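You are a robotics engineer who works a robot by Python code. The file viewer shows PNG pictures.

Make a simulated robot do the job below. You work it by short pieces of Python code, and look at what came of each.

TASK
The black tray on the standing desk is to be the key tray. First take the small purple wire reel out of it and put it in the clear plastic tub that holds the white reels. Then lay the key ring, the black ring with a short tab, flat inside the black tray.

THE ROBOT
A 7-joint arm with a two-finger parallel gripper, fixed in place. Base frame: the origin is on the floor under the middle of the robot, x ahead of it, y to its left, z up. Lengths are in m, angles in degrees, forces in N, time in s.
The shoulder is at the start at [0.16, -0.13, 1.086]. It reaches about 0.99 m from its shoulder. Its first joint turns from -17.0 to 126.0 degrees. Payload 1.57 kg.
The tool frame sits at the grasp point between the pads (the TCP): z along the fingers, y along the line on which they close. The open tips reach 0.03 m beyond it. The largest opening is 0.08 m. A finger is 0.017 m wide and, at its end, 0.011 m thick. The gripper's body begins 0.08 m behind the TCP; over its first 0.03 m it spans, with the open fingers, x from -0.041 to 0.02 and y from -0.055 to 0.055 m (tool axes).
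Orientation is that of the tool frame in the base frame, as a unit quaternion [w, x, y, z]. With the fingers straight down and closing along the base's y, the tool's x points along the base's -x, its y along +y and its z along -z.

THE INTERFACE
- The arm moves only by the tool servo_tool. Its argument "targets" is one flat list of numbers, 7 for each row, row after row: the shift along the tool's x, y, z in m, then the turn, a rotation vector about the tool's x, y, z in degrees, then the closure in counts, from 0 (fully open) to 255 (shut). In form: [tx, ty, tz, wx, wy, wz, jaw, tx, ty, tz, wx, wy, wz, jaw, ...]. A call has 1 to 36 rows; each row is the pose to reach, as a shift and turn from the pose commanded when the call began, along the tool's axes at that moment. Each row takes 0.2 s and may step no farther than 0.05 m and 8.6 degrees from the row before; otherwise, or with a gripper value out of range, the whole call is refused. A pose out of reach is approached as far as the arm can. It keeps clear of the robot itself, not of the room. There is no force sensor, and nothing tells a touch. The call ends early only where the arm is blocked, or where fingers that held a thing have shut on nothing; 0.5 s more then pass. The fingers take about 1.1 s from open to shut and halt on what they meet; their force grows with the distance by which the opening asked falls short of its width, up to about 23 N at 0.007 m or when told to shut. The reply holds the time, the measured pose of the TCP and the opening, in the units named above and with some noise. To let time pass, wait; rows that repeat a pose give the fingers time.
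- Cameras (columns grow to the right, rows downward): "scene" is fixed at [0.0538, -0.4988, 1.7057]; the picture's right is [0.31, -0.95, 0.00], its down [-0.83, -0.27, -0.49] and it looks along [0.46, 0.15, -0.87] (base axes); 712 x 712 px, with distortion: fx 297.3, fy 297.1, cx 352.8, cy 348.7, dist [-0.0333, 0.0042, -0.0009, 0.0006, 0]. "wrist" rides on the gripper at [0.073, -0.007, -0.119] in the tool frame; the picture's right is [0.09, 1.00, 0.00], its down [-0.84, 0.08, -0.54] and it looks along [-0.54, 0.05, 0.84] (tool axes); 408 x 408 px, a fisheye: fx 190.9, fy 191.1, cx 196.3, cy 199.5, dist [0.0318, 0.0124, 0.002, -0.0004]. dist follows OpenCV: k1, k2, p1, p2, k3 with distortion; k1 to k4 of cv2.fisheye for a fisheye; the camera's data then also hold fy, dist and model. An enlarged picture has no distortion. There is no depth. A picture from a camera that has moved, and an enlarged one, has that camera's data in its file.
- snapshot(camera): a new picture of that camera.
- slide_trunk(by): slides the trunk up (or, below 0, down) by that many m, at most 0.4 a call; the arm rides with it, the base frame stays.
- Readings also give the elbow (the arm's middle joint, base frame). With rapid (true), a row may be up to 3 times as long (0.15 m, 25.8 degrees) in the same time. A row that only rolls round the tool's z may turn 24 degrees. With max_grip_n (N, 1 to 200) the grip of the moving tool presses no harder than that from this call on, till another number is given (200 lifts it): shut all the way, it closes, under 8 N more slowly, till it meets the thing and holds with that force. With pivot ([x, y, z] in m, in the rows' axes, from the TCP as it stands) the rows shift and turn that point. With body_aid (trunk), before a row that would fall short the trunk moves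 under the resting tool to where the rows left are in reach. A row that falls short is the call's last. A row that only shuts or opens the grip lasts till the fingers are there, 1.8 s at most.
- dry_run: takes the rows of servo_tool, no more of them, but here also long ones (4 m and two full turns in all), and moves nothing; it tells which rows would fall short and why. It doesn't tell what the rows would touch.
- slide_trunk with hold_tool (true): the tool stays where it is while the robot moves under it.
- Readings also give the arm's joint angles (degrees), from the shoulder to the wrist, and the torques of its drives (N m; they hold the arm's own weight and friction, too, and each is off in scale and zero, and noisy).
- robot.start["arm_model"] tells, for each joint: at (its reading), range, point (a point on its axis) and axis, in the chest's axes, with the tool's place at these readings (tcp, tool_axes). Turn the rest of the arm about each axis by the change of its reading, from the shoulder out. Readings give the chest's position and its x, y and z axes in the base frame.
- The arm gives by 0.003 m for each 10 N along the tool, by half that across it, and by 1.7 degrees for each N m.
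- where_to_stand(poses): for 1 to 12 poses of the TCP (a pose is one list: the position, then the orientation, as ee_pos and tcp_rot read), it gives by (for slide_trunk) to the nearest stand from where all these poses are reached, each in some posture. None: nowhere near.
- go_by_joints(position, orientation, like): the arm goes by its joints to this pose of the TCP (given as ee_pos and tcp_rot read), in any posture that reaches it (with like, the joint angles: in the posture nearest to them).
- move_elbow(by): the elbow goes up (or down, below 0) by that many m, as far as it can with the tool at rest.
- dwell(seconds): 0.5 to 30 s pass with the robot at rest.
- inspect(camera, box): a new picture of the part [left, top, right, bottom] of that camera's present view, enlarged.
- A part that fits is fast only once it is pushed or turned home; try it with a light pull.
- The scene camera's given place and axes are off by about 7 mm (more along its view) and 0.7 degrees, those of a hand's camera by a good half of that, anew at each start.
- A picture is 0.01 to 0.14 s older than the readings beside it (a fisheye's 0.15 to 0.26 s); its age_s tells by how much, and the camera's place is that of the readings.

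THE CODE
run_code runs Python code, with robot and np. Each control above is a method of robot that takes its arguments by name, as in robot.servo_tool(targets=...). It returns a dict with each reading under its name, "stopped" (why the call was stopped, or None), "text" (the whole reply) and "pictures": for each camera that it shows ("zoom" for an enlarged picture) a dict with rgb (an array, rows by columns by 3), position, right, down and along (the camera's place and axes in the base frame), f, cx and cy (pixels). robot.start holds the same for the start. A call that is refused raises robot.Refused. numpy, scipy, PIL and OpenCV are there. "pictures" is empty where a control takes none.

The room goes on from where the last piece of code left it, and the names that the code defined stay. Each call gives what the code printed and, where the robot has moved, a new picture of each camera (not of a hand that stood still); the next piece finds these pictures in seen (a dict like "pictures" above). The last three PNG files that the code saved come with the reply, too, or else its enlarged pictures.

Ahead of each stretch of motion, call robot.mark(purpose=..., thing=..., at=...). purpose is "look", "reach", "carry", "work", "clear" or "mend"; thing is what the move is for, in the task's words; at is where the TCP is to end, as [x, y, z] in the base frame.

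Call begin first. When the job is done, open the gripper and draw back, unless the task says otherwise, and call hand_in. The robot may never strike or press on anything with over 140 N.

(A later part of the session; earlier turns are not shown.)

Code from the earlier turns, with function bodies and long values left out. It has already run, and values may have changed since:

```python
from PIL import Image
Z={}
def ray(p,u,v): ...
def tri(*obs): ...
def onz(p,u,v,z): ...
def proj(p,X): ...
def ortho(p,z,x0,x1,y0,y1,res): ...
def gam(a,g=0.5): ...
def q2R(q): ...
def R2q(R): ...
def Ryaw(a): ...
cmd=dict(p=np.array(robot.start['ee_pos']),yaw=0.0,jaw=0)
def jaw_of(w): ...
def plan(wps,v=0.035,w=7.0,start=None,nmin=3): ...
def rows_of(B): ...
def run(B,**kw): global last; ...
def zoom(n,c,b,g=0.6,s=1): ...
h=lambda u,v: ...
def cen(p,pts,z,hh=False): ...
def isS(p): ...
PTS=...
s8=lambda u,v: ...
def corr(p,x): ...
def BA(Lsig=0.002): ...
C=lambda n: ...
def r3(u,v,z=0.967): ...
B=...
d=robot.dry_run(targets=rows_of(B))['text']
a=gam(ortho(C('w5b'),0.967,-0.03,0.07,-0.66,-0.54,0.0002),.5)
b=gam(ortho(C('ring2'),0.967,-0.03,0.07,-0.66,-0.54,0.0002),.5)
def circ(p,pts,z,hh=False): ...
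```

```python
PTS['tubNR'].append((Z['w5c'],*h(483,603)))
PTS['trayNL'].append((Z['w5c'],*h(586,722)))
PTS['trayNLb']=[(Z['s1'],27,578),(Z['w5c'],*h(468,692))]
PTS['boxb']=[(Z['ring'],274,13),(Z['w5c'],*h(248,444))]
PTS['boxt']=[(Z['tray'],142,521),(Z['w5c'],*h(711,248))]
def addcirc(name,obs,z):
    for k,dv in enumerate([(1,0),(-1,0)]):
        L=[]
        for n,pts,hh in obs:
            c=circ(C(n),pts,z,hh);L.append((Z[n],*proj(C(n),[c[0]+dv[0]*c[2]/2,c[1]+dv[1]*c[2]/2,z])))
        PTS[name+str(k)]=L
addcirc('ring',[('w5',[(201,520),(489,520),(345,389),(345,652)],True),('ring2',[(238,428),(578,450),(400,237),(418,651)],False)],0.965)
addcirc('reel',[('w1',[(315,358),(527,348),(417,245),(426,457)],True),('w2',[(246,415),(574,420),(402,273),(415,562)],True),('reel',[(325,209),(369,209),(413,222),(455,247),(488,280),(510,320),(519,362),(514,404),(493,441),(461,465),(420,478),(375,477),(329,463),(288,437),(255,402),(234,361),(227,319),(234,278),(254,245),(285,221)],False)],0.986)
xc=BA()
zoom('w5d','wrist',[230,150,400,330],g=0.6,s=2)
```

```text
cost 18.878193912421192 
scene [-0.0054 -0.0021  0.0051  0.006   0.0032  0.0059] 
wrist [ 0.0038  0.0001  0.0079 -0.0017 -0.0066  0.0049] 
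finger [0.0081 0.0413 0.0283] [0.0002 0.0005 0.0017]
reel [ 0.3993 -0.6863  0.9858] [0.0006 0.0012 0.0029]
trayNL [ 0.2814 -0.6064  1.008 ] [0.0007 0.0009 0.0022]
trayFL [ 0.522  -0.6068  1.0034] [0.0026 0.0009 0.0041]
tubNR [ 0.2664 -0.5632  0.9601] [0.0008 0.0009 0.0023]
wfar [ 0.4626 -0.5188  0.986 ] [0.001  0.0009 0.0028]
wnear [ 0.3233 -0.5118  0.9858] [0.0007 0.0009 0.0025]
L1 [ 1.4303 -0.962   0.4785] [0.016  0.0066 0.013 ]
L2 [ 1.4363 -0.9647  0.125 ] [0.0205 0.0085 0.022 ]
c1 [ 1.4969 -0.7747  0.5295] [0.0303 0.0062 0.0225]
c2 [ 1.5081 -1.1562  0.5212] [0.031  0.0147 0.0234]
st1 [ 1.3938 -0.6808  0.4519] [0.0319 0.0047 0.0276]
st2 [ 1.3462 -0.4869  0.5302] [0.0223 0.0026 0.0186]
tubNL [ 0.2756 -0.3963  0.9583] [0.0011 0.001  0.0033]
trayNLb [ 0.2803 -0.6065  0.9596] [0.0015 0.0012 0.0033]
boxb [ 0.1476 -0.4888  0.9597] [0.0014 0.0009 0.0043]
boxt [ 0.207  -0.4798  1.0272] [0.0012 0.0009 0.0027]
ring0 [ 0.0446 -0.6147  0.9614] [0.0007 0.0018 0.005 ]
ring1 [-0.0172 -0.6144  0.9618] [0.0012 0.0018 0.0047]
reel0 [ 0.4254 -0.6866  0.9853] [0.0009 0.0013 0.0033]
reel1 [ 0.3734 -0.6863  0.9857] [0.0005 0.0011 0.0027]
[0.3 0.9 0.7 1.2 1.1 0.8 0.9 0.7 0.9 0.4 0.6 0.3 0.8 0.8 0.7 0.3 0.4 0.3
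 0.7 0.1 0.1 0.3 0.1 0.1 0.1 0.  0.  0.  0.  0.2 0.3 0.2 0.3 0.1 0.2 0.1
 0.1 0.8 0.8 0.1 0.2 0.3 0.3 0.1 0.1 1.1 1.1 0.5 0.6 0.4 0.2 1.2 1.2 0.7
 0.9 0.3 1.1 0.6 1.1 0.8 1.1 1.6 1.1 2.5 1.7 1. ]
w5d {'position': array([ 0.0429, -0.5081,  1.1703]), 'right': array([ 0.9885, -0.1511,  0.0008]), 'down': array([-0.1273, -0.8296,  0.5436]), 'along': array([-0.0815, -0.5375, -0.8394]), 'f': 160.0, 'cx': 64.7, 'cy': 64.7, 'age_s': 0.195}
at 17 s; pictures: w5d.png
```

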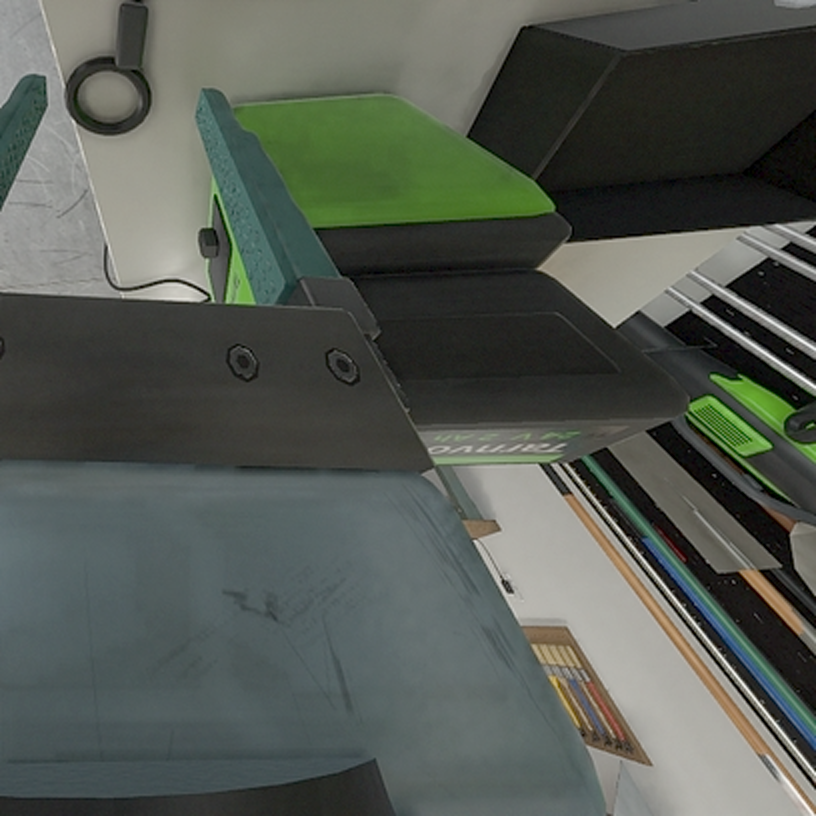

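```python
print('battery top',tri((C('w5d'),*h(688,410)),(C('all'),350,314)))
robot.mark(purpose='reach',thing='key ring',at=[0.0137,-0.6146,0.9905])
run(plan([((0.0162,-0.6147,1.012),-104,0),((0.0162,-0.6147,0.9903),-104,0)],v=0.02))
zoom('w6','wrist',[120,100,270,250],g=0.5,s=2)
```

```text
battery top (array([ 0.1951, -0.6605,  1.1282]), [0.0025, 0.0025])
t: 19.0
ee_pos: [0.015, -0.6141, 0.9907]
tcp_rot: [0.001, 0.788, 0.615, 0.0]
width: 0.0798
joint angles: [94.9, 27.2, -15.3, 106.0, 9.3, 47.9, -10.8]
joint torques: [0.42, -13.92, -1.21, -8.7, 0.03, -0.06, -0.04]
elbow: [0.1327, -0.3465, 1.4253]
joints allow a turn about the tool's z of: [230.0, -180.0]
trunk travel left (down, up): [-0.661, 0.129]
chest position: [0.1604, 0.0003, 1.0867]
chest axes: [[1.0, 0.0, -0.0001], [0.0, 1.0, 0.0004], [0.0001, -0.0004, 1.0]] 
stopped None cmd {'p': array([ 0.0162, -0.6147,  0.9903]), 'yaw': np.float64(-104.0), 'jaw': np.float64(0.0)}
w6 {'position': array([ 0.0262, -0.5412,  1.1115]), 'right': array([ 0.9885, -0.1515, -0.002 ]), 'down': array([-0.1261, -0.83  ,  0.5433]), 'along': array([-0.084 , -0.5368, -0.8396]), 'f': 452.8, 'cx': 207.7, 'cy': 274.9, 'age_s': 0.197}
at 19 s; pictures: scene, wrist, w6.png
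```

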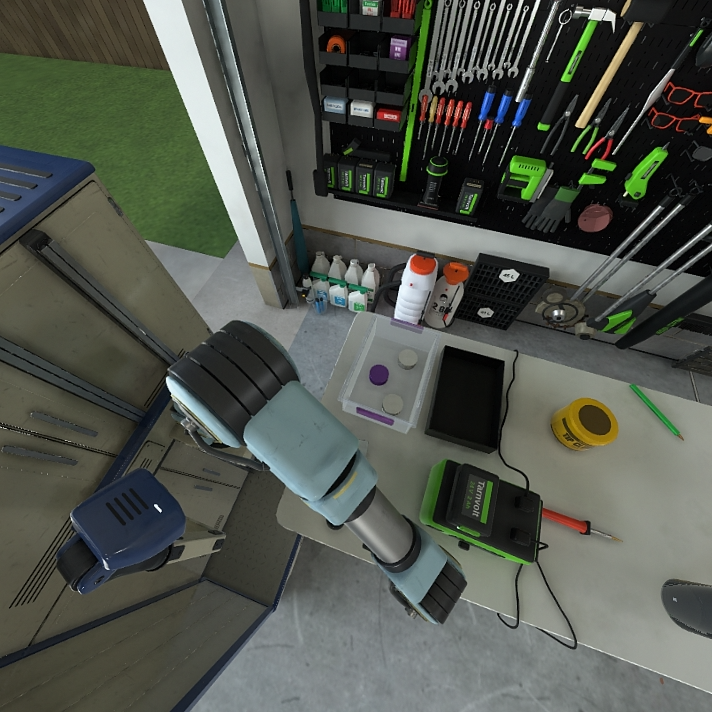

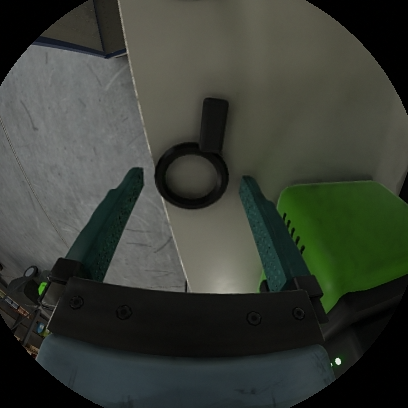

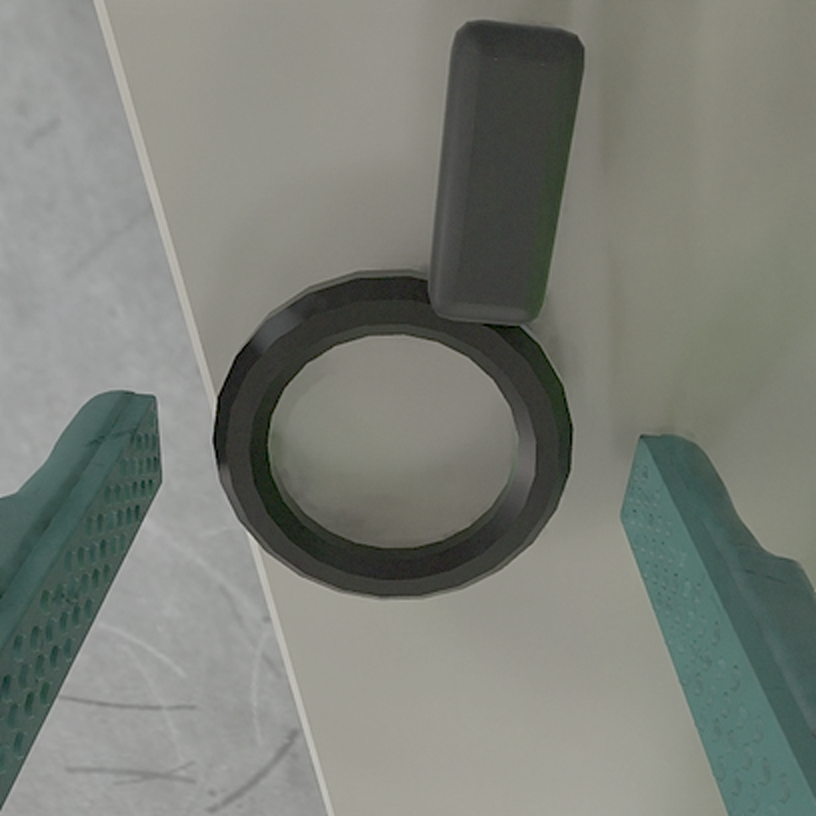

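```python
RW6=[(213,440),(573,440),(398,270),(392,600)]
for z in (0.958,0.961,0.964,0.967):
    print(z,circ(C('w6'),RW6,z,True),circ(C('w5'),[(201,520),(489,520),(345,389),(345,652)],z,True),circ(C('ring2'),[(238,428),(578,450),(400,237),(418,651)],z))
T6=(np.array(last['ee_pos']),q2R(last['tcp_rot']))
for z in (0.961,0.964,0.967):
    P=np.array([onz(C('w6'),*h(*q),z) for q in [(640,435),(621,517),(156,396),(162,480)]]);print(P.mean(0),np.linalg.norm(P[:2].mean(0)-P[2:].mean(0)))
addcirc('ring',[('w6',RW6,True),('w5',[(201,520),(489,520),(345,389),(345,652)],True),('ring2',[(238,428),(578,450),(400,237),(418,651)],False)],0.963)
xc2=BA()
```

```text
0.958 [ 0.0127 -0.6188  0.0653] [ 0.0132 -0.6163  0.0634] [ 0.0134 -0.6152  0.0618]
0.961 [ 0.013  -0.6173  0.0639] [ 0.0137 -0.6148  0.0625] [ 0.0136 -0.6147  0.0616]
0.964 [ 0.0134 -0.6158  0.0626] [ 0.0141 -0.6133  0.0616] [ 0.0138 -0.6142  0.0613]
0.967 [ 0.0137 -0.6144  0.0613] [ 0.0146 -0.6118  0.0606] [ 0.014  -0.6137  0.0611]
[ 0.0136 -0.6185  0.961 ] 0.0839992427903214
[ 0.0139 -0.617   0.964 ] 0.08224810431906321
[ 0.0142 -0.6155  0.967 ] 0.08049696584780497
cost 22.647451924345937 
scene [-0.0061 -0.002   0.005   0.0062  0.004   0.0057] 
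wrist [ 0.0039 -0.0002  0.0073 -0.0034 -0.0067  0.0049] 
finger [0.0081 0.0414 0.0283] [0.0002 0.0005 0.0017]
reel [ 0.3993 -0.6863  0.986 ] [0.0006 0.0012 0.0029]
trayNL [ 0.2814 -0.6062  1.0084] [0.0007 0.0009 0.0022]
trayFL [ 0.5218 -0.6067  1.0039] [0.0026 0.0009 0.0041]
tubNR [ 0.2664 -0.5631  0.9604] [0.0008 0.0009 0.0023]
wfar [ 0.4626 -0.5188  0.9862] [0.001  0.0009 0.0028]
wnear [ 0.3234 -0.5117  0.986 ] [0.0007 0.0009 0.0025]
L1 [ 1.4315 -0.963   0.4787] [0.016  0.0066 0.0131]
L2 [ 1.4391 -0.9664  0.1234] [0.0205 0.0085 0.022 ]
c1 [ 1.4988 -0.7756  0.5291] [0.0304 0.0062 0.0226]
c2 [ 1.5069 -1.1562  0.5234] [0.0309 0.0147 0.0233]
st1 [ 1.3968 -0.6818  0.4502] [0.0321 0.0048 0.0278]
st2 [ 1.3489 -0.4874  0.5286] [0.0225 0.0026 0.0187]
tubNL [ 0.2758 -0.3962  0.9583] [0.0011 0.001  0.0033]
trayNLb [ 0.2802 -0.6064  0.96  ] [0.0015 0.0012 0.0033]
boxb [ 0.1476 -0.4886  0.96  ] [0.0014 0.0009 0.0043]
boxt [ 0.207  -0.4796  1.0275] [0.0012 0.0009 0.0027]
ring0 [ 0.0446 -0.6139  0.9658] [0.0006 0.0017 0.004 ]
ring1 [-0.0167 -0.6136  0.9665] [0.0011 0.0017 0.004 ]
reel0 [ 0.4255 -0.6866  0.9854] [0.0009 0.0013 0.0033]
reel1 [ 0.3733 -0.6862  0.9859] [0.0005 0.0011 0.0026]
[0.3 0.9 0.7 1.1 1.  0.7 0.8 0.7 0.9 0.4 0.6 0.3 0.8 0.8 0.7 0.4 0.4 0.3
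 0.8 0.1 0.2 0.1 0.1 0.1 0.1 0.  0.  0.  0.  0.2 0.4 0.2 0.3 0.1 0.2 0.1
 0.2 0.8 0.8 0.1 0.1 1.2 1.4 0.2 1.3 1.5 0.1 1.  1.1 0.5 0.6 0.4 0.2 1.2
 1.2 0.7 0.9 0.3 1.1 0.6 1.1 0.8 1.1 1.8 1.2 2.4 1.8 1. ]
at 19 s; pictures: none, as the robot has not moved
```

```python
xc=xc2
robot.mark(purpose='reach',thing='key ring',at=[0.0137,-0.6146,0.9905])
run(np.array([list(cmd['p'])+[cmd['yaw'],255]]),max_grip_n=18)
zoom('w7','wrist',[120,100,270,250],g=0.5,s=2)
```

```text
t: 20.4
ee_pos: [0.015, -0.6144, 0.9906]
tcp_rot: [0.0, 0.788, 0.615, 0.001]
width: 0.0589
joint angles: [94.9, 27.3, -15.3, 105.9, 9.3, 48.0, -10.8]
joint torques: [0.18, -12.91, -0.92, -9.3, -0.02, -0.11, 0.04]
elbow: [0.132, -0.3451, 1.4256]
joints allow a turn about the tool's z of: [230.0, -180.0]
trunk travel left (down, up): [-0.661, 0.129]
chest position: [0.1604, 0.0003, 1.0867]
chest axes: [[1.0, 0.0, -0.0001], [0.0, 1.0, 0.0004], [0.0001, -0.0004, 1.0]] 
stopped None cmd {'p': array([ 0.0162, -0.6147,  0.9903]), 'yaw': np.float64(-104.0), 'jaw': np.float64(255.0)}
w7 {'position': array([ 0.0262, -0.5416,  1.1114]), 'right': array([ 0.9885, -0.1513, -0.0021]), 'down': array([-0.126 , -0.8306,  0.5424]), 'along': array([-0.0838, -0.5359, -0.8401]), 'f': 452.8, 'cx': 207.7, 'cy': 274.9, 'age_s': 0.2}
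at 20 s; pictures: scene, wrist, w7.png
```

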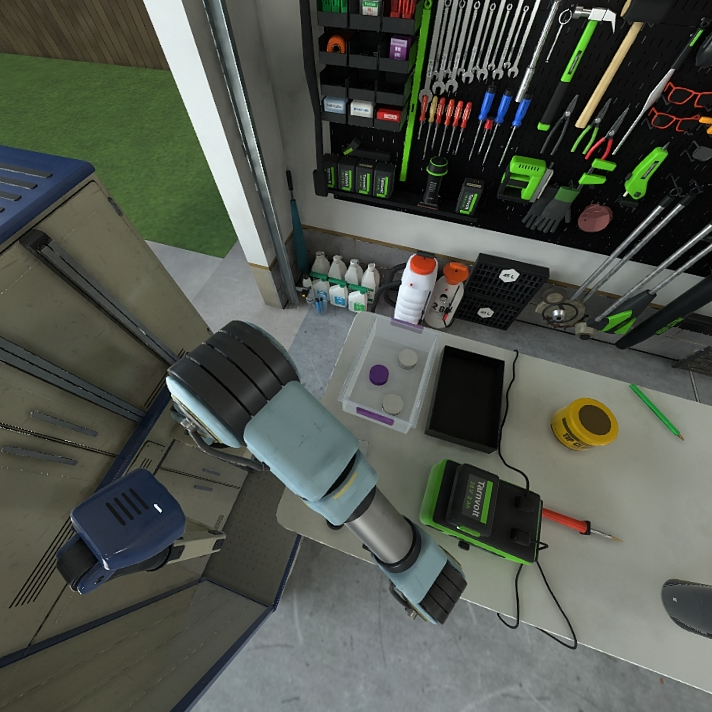

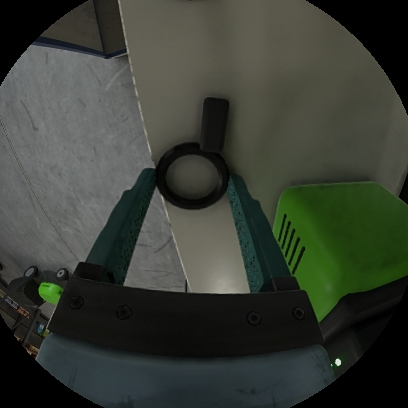

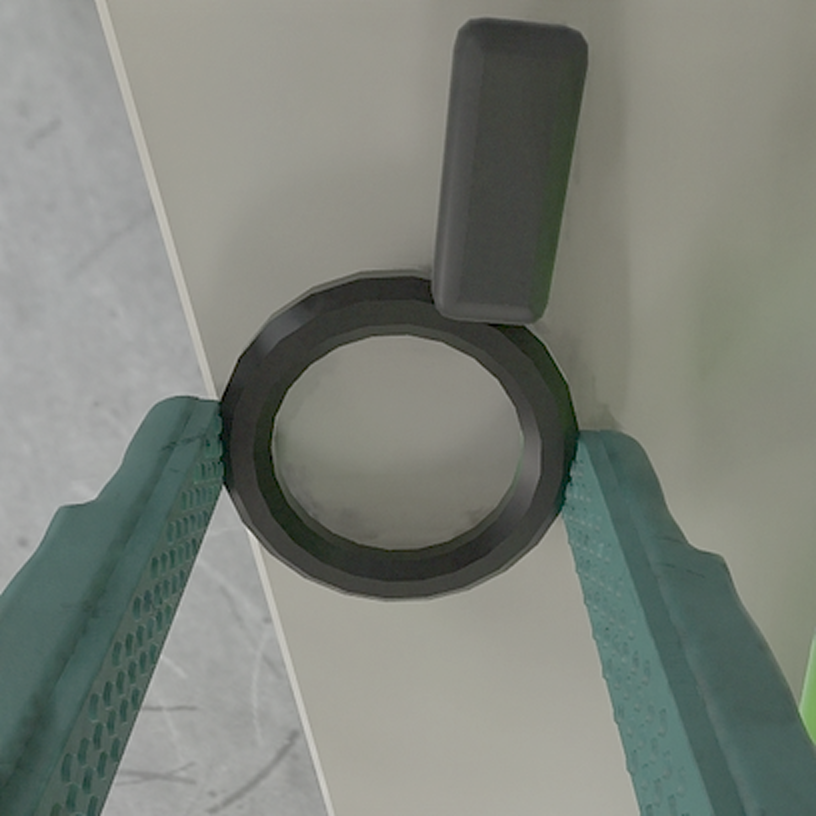

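```python
robot.mark(purpose='carry',thing='key ring',at=[0.395,-0.70,0.994])
run(plan([((0.017,-0.614,1.005),-104,255),((0.028,-0.606,1.045),-104,255)],v=0.025))
zoom('w8','wrist',[120,100,270,250],g=0.5,s=2)
```

```text
t: 21.7
ee_pos: [0.029, -0.6071, 1.0455]
tcp_rot: [0.0, 0.788, 0.615, 0.0]
width: 0.0589
joint angles: [92.3, 21.7, -16.4, 104.8, 7.2, 54.4, -7.8]
joint torques: [0.38, -12.1, -0.94, -10.02, 0.1, 0.23, -0.03]
elbow: [0.1425, -0.3149, 1.4496]
joints allow a turn about the tool's z of: [230.0, -180.0]
trunk travel left (down, up): [-0.661, 0.129]
chest position: [0.1604, 0.0003, 1.0867]
chest axes: [[1.0, -0.0001, -0.0001], [0.0001, 1.0, 0.0003], [0.0001, -0.0003, 1.0]] 
stopped None cmd {'p': array([ 0.028, -0.606,  1.045]), 'yaw': np.float64(-104.0), 'jaw': np.float64(255.0)}
w8 {'position': array([ 0.0419, -0.5316,  1.1654]), 'right': array([ 0.9885, -0.1513, -0.0028]), 'down': array([-0.1256, -0.8305,  0.5428]), 'along': array([-0.0845, -0.5362, -0.8399]), 'f': 452.8, 'cx': 207.7, 'cy': 274.9, 'age_s': 0.202}
at 22 s; pictures: scene, wrist, w8.png
```

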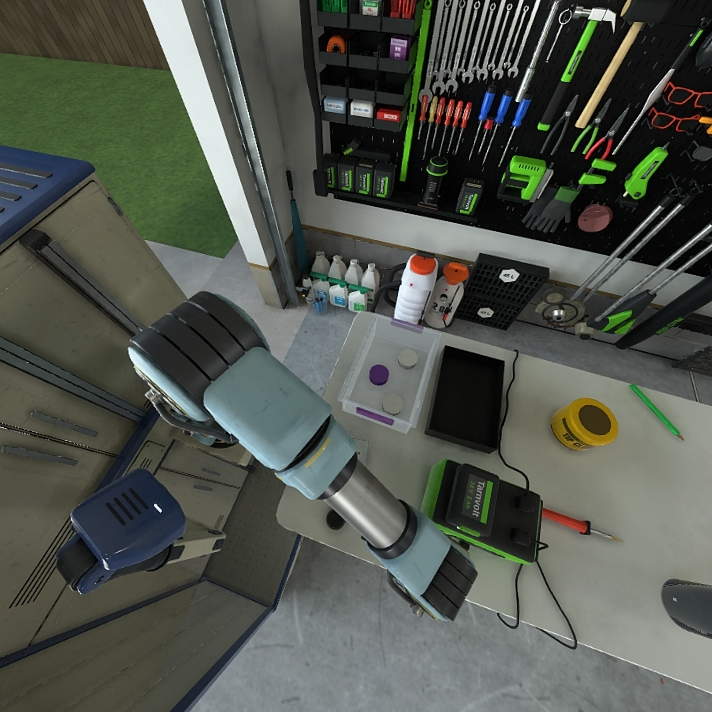

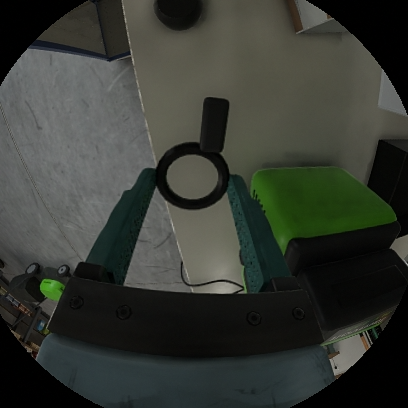

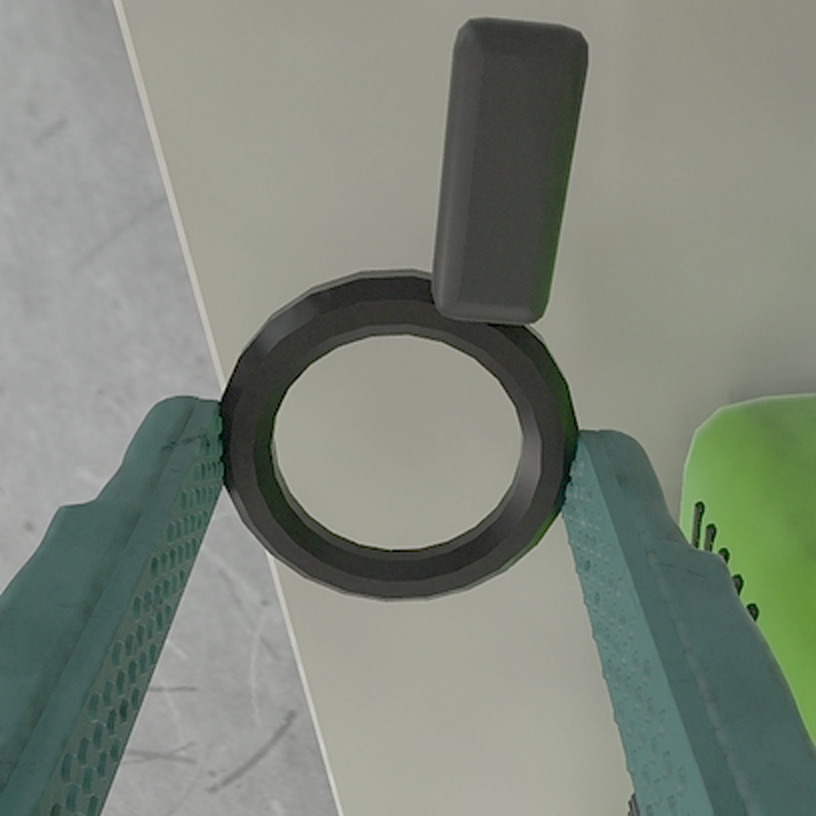

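```python
B=plan([((0.08,-0.588,1.115),-104,255),((0.19,-0.588,1.15),-104,255),((0.30,-0.635,1.14),-104,255),((0.375,-0.694,1.095),-104,255),((0.395,-0.70,1.045),-104,255),((0.395,-0.70,0.9938),-104,255)],v=0.03)
d=robot.dry_run(targets=rows_of(B))['text'];print(len(B),d)
if 'every row' in d:
    robot.mark(purpose='carry',thing='key ring',at=[0.395,-0.70,0.994])
    run(B)
    zoom('w9','wrist',[120,100,270,250],g=0.45,s=2)
    zoom('s9','scene',[415,340,525,460],g=0.45)
```

```text
20 every row is in reach
t: 26.2
ee_pos: [0.3943, -0.7003, 0.9947]
tcp_rot: [0.0, 0.788, 0.615, 0.0]
width: 0.0589
joint angles: [64.3, 40.3, -5.2, 80.7, 3.9, 59.1, 33.6]
joint torques: [1.26, -16.1, -0.47, -10.41, 0.02, -0.04, -0.05]
elbow: [0.2817, -0.3956, 1.3674]
joints allow a turn about the tool's z of: [170.0, -240.0]
trunk travel left (down, up): [-0.661, 0.129]
chest position: [0.1607, 0.0002, 1.0875]
chest axes: [[1.0, 0.0, -0.0004], [0.0, 1.0, 0.0005], [0.0004, -0.0005, 1.0]] 
stopped None cmd {'p': array([ 0.395 , -0.7   ,  0.9938]), 'yaw': np.float64(-104.0), 'jaw': np.float64(255.0)}
w9 {'position': array([ 0.4068, -0.6269,  1.1138]), 'right': array([ 0.9887, -0.1499, -0.001 ]), 'down': array([-0.1253, -0.8306,  0.5425]), 'along': array([-0.0822, -0.5362, -0.84  ]), 'f': 452.8, 'cx': 207.7, 'cy': 274.9, 'age_s': 0.193}
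s9 {'position': array([ 0.0538, -0.4988,  1.7057]), 'right': array([ 0.3133, -0.9497,  0.    ]), 'down': array([-0.8288, -0.2734, -0.4882]), 'along': array([ 0.4636,  0.1529, -0.8727]), 'f': 1736.2, 'cx': -336.4, 'cy': 50.7, 'age_s': 0.099}
at 26 s; pictures: scene, wrist, w9.png, s9.png
```

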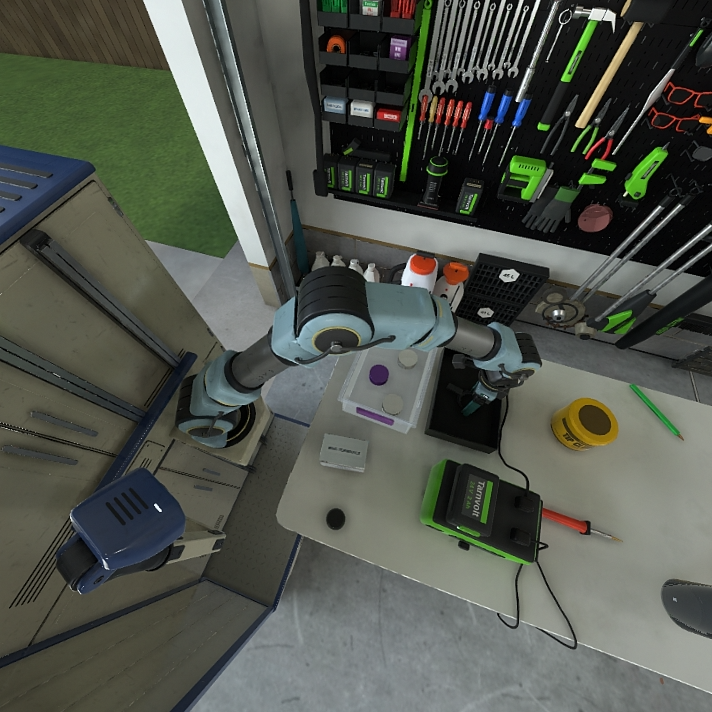

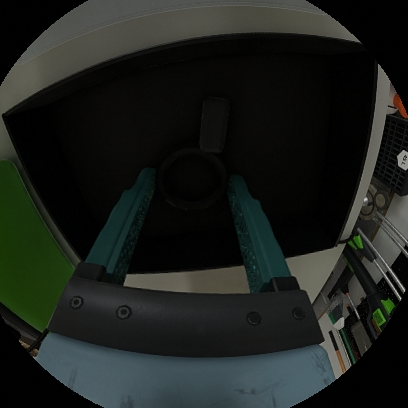

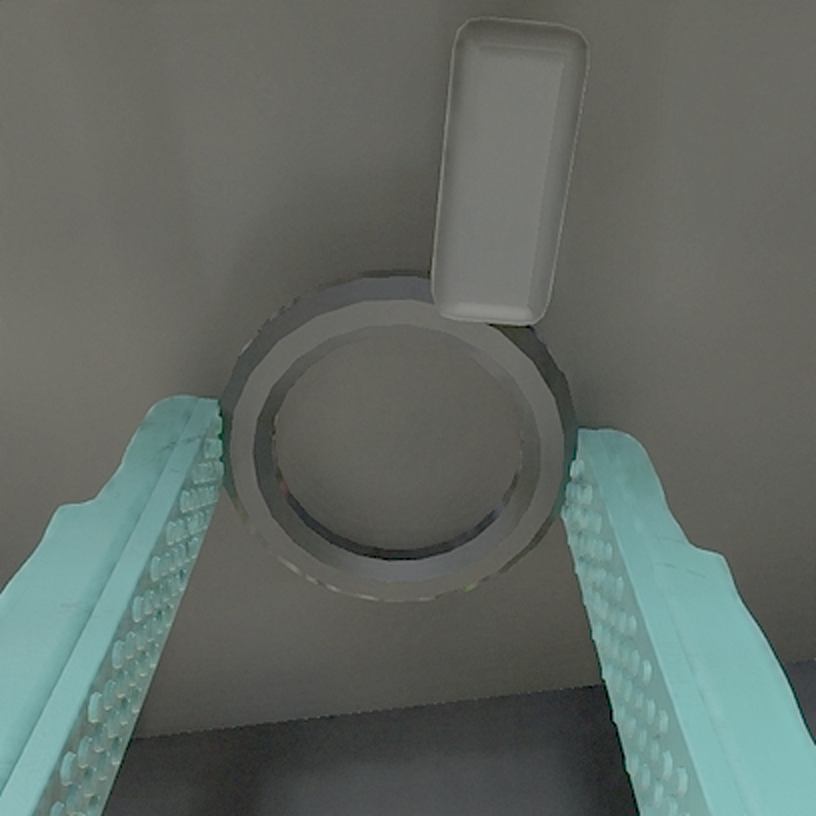

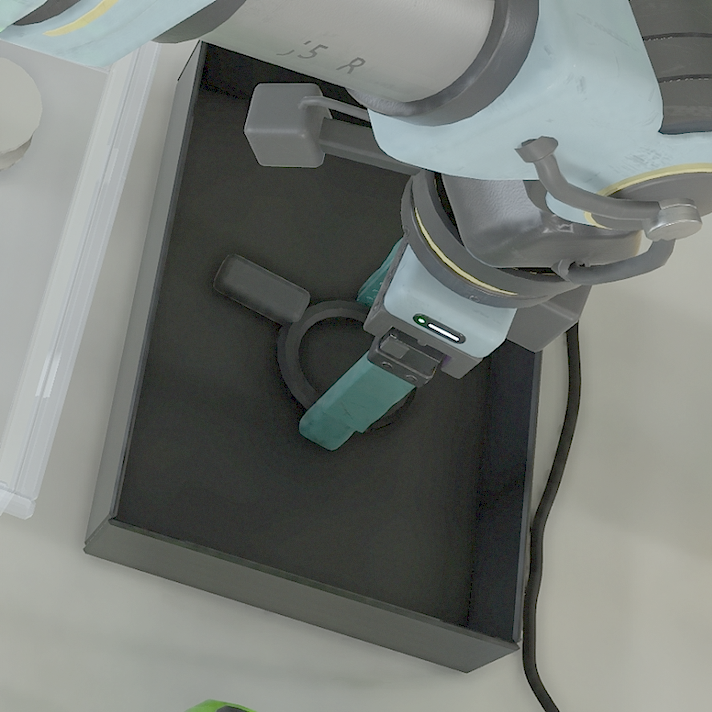

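```python
robot.mark(purpose='clear',thing='key ring',at=[0.395,-0.70,1.17])
B=np.vstack([[list(cmd['p'])+[-104,0]],plan([((0.395,-0.70,1.17),-104,0)],v=0.035,start=dict(cmd,jaw=0))])
run(B)
zoom('w10','wrist',[110,60,290,220],g=0.45,s=2)
zoom('s10','scene',[330,300,520,490],g=0.5)
zoom('s11','scene',[260,280,660,680],g=0.8)
```

```text
t: 28.5
ee_pos: [0.3953, -0.7009, 1.1694]
tcp_rot: [0.0, 0.788, 0.615, 0.0]
width: 0.0796
joint angles: [64.1, 34.0, -6.4, 63.0, 3.5, 83.2, 34.1]
joint torques: [0.2, -15.89, -0.5, -11.04, 0.04, 0.11, 0.01]
elbow: [0.2659, -0.3638, 1.3985]
joints allow a turn about the tool's z of: [150.0, -230.0]
trunk travel left (down, up): [-0.661, 0.129]
chest position: [0.1607, 0.0002, 1.0875]
chest axes: [[1.0, 0.0, -0.0003], [0.0, 1.0, 0.0005], [0.0003, -0.0005, 1.0]] 
stopped None cmd {'p': array([ 0.395, -0.7  ,  1.17 ]), 'yaw': np.float64(-104.0), 'jaw': np.float64(0.0)}
w10 {'position': array([ 0.4063, -0.6267,  1.2899]), 'right': array([ 0.9884, -0.1521, -0.0008]), 'down': array([-0.1273, -0.8295,  0.5437]), 'along': array([-0.0834, -0.5374, -0.8392]), 'f': 334.0, 'cx': 194.0, 'cy': 343.3, 'age_s': 0.18}
s10 {'position': array([ 0.0538, -0.4988,  1.7057]), 'right': array([ 0.3133, -0.9497,  0.    ]), 'down': array([-0.8288, -0.2734, -0.4882]), 'along': array([ 0.4636,  0.1529, -0.8727]), 'f': 1095.3, 'cx': 85.1, 'cy': 181.0, 'age_s': 0.086}
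s11 {'position': array([ 0.0538, -0.4988,  1.7057]), 'right': array([ 0.3133, -0.9497,  0.    ]), 'down': array([-0.8288, -0.2734, -0.4882]), 'along': array([ 0.4636,  0.1529, -0.8727]), 'f': 499.4, 'cx': 163.6, 'cy': 118.7, 'age_s': 0.086}
at 29 s; pictures: scene, wrist, w10.png, s10.png, s11.png
```

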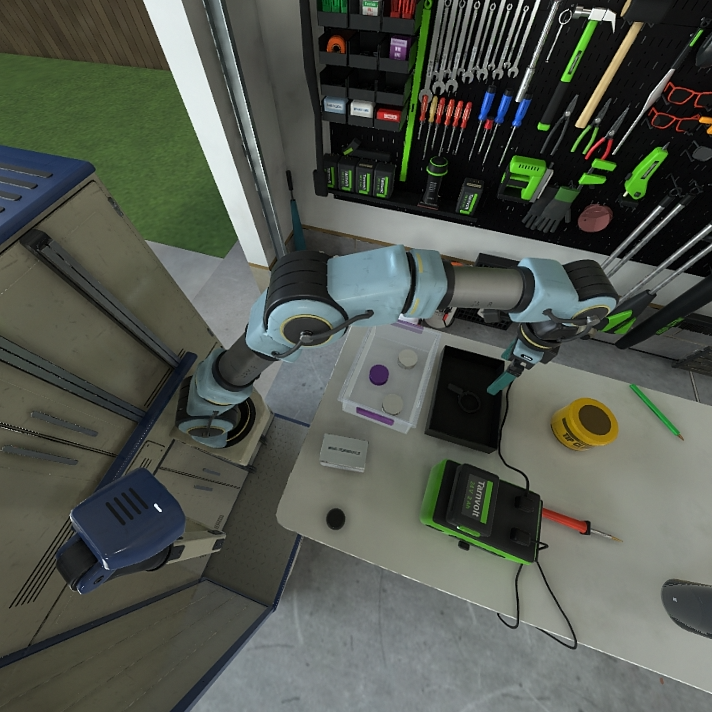

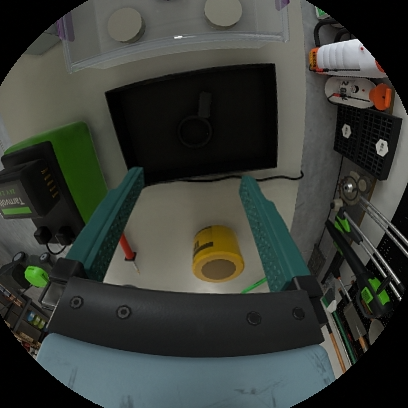

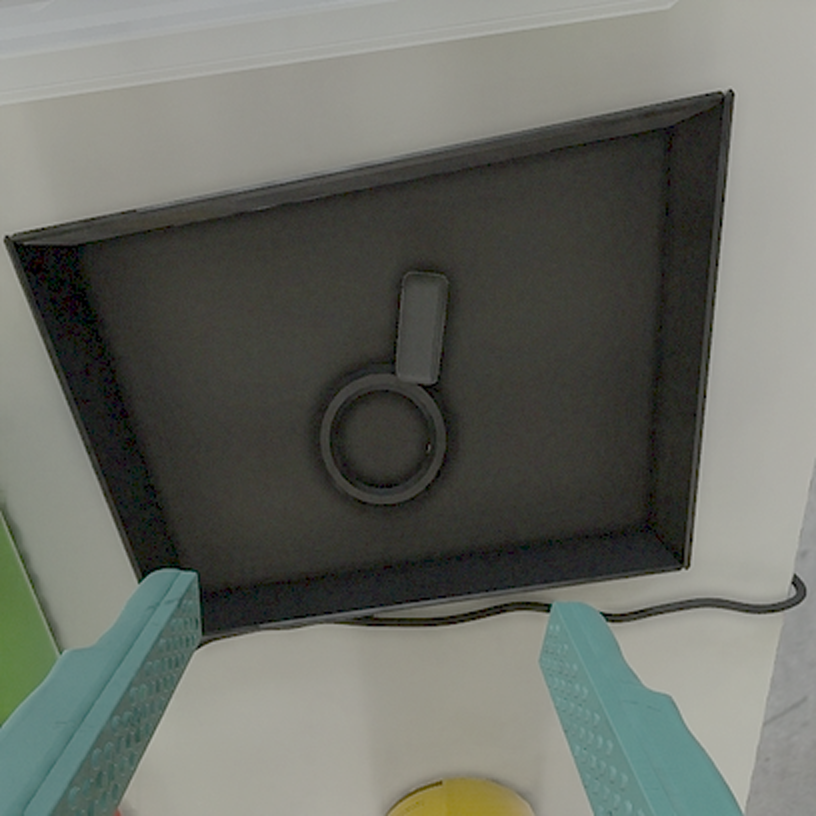

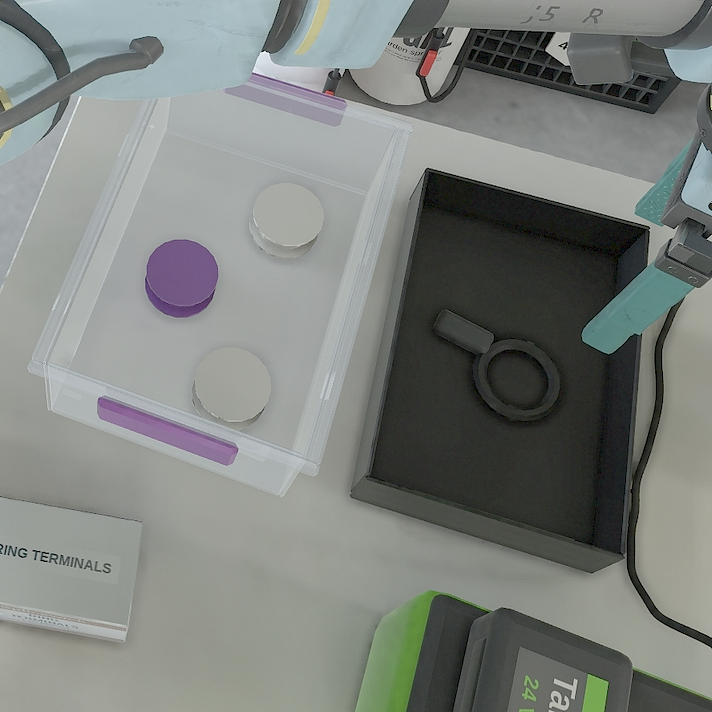

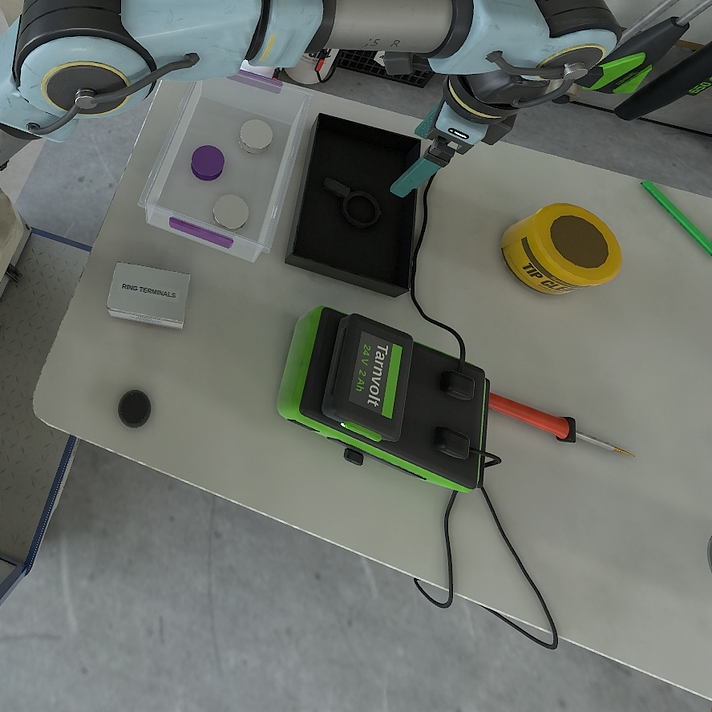

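Request:
hand_in()

```text
Handed in.
```

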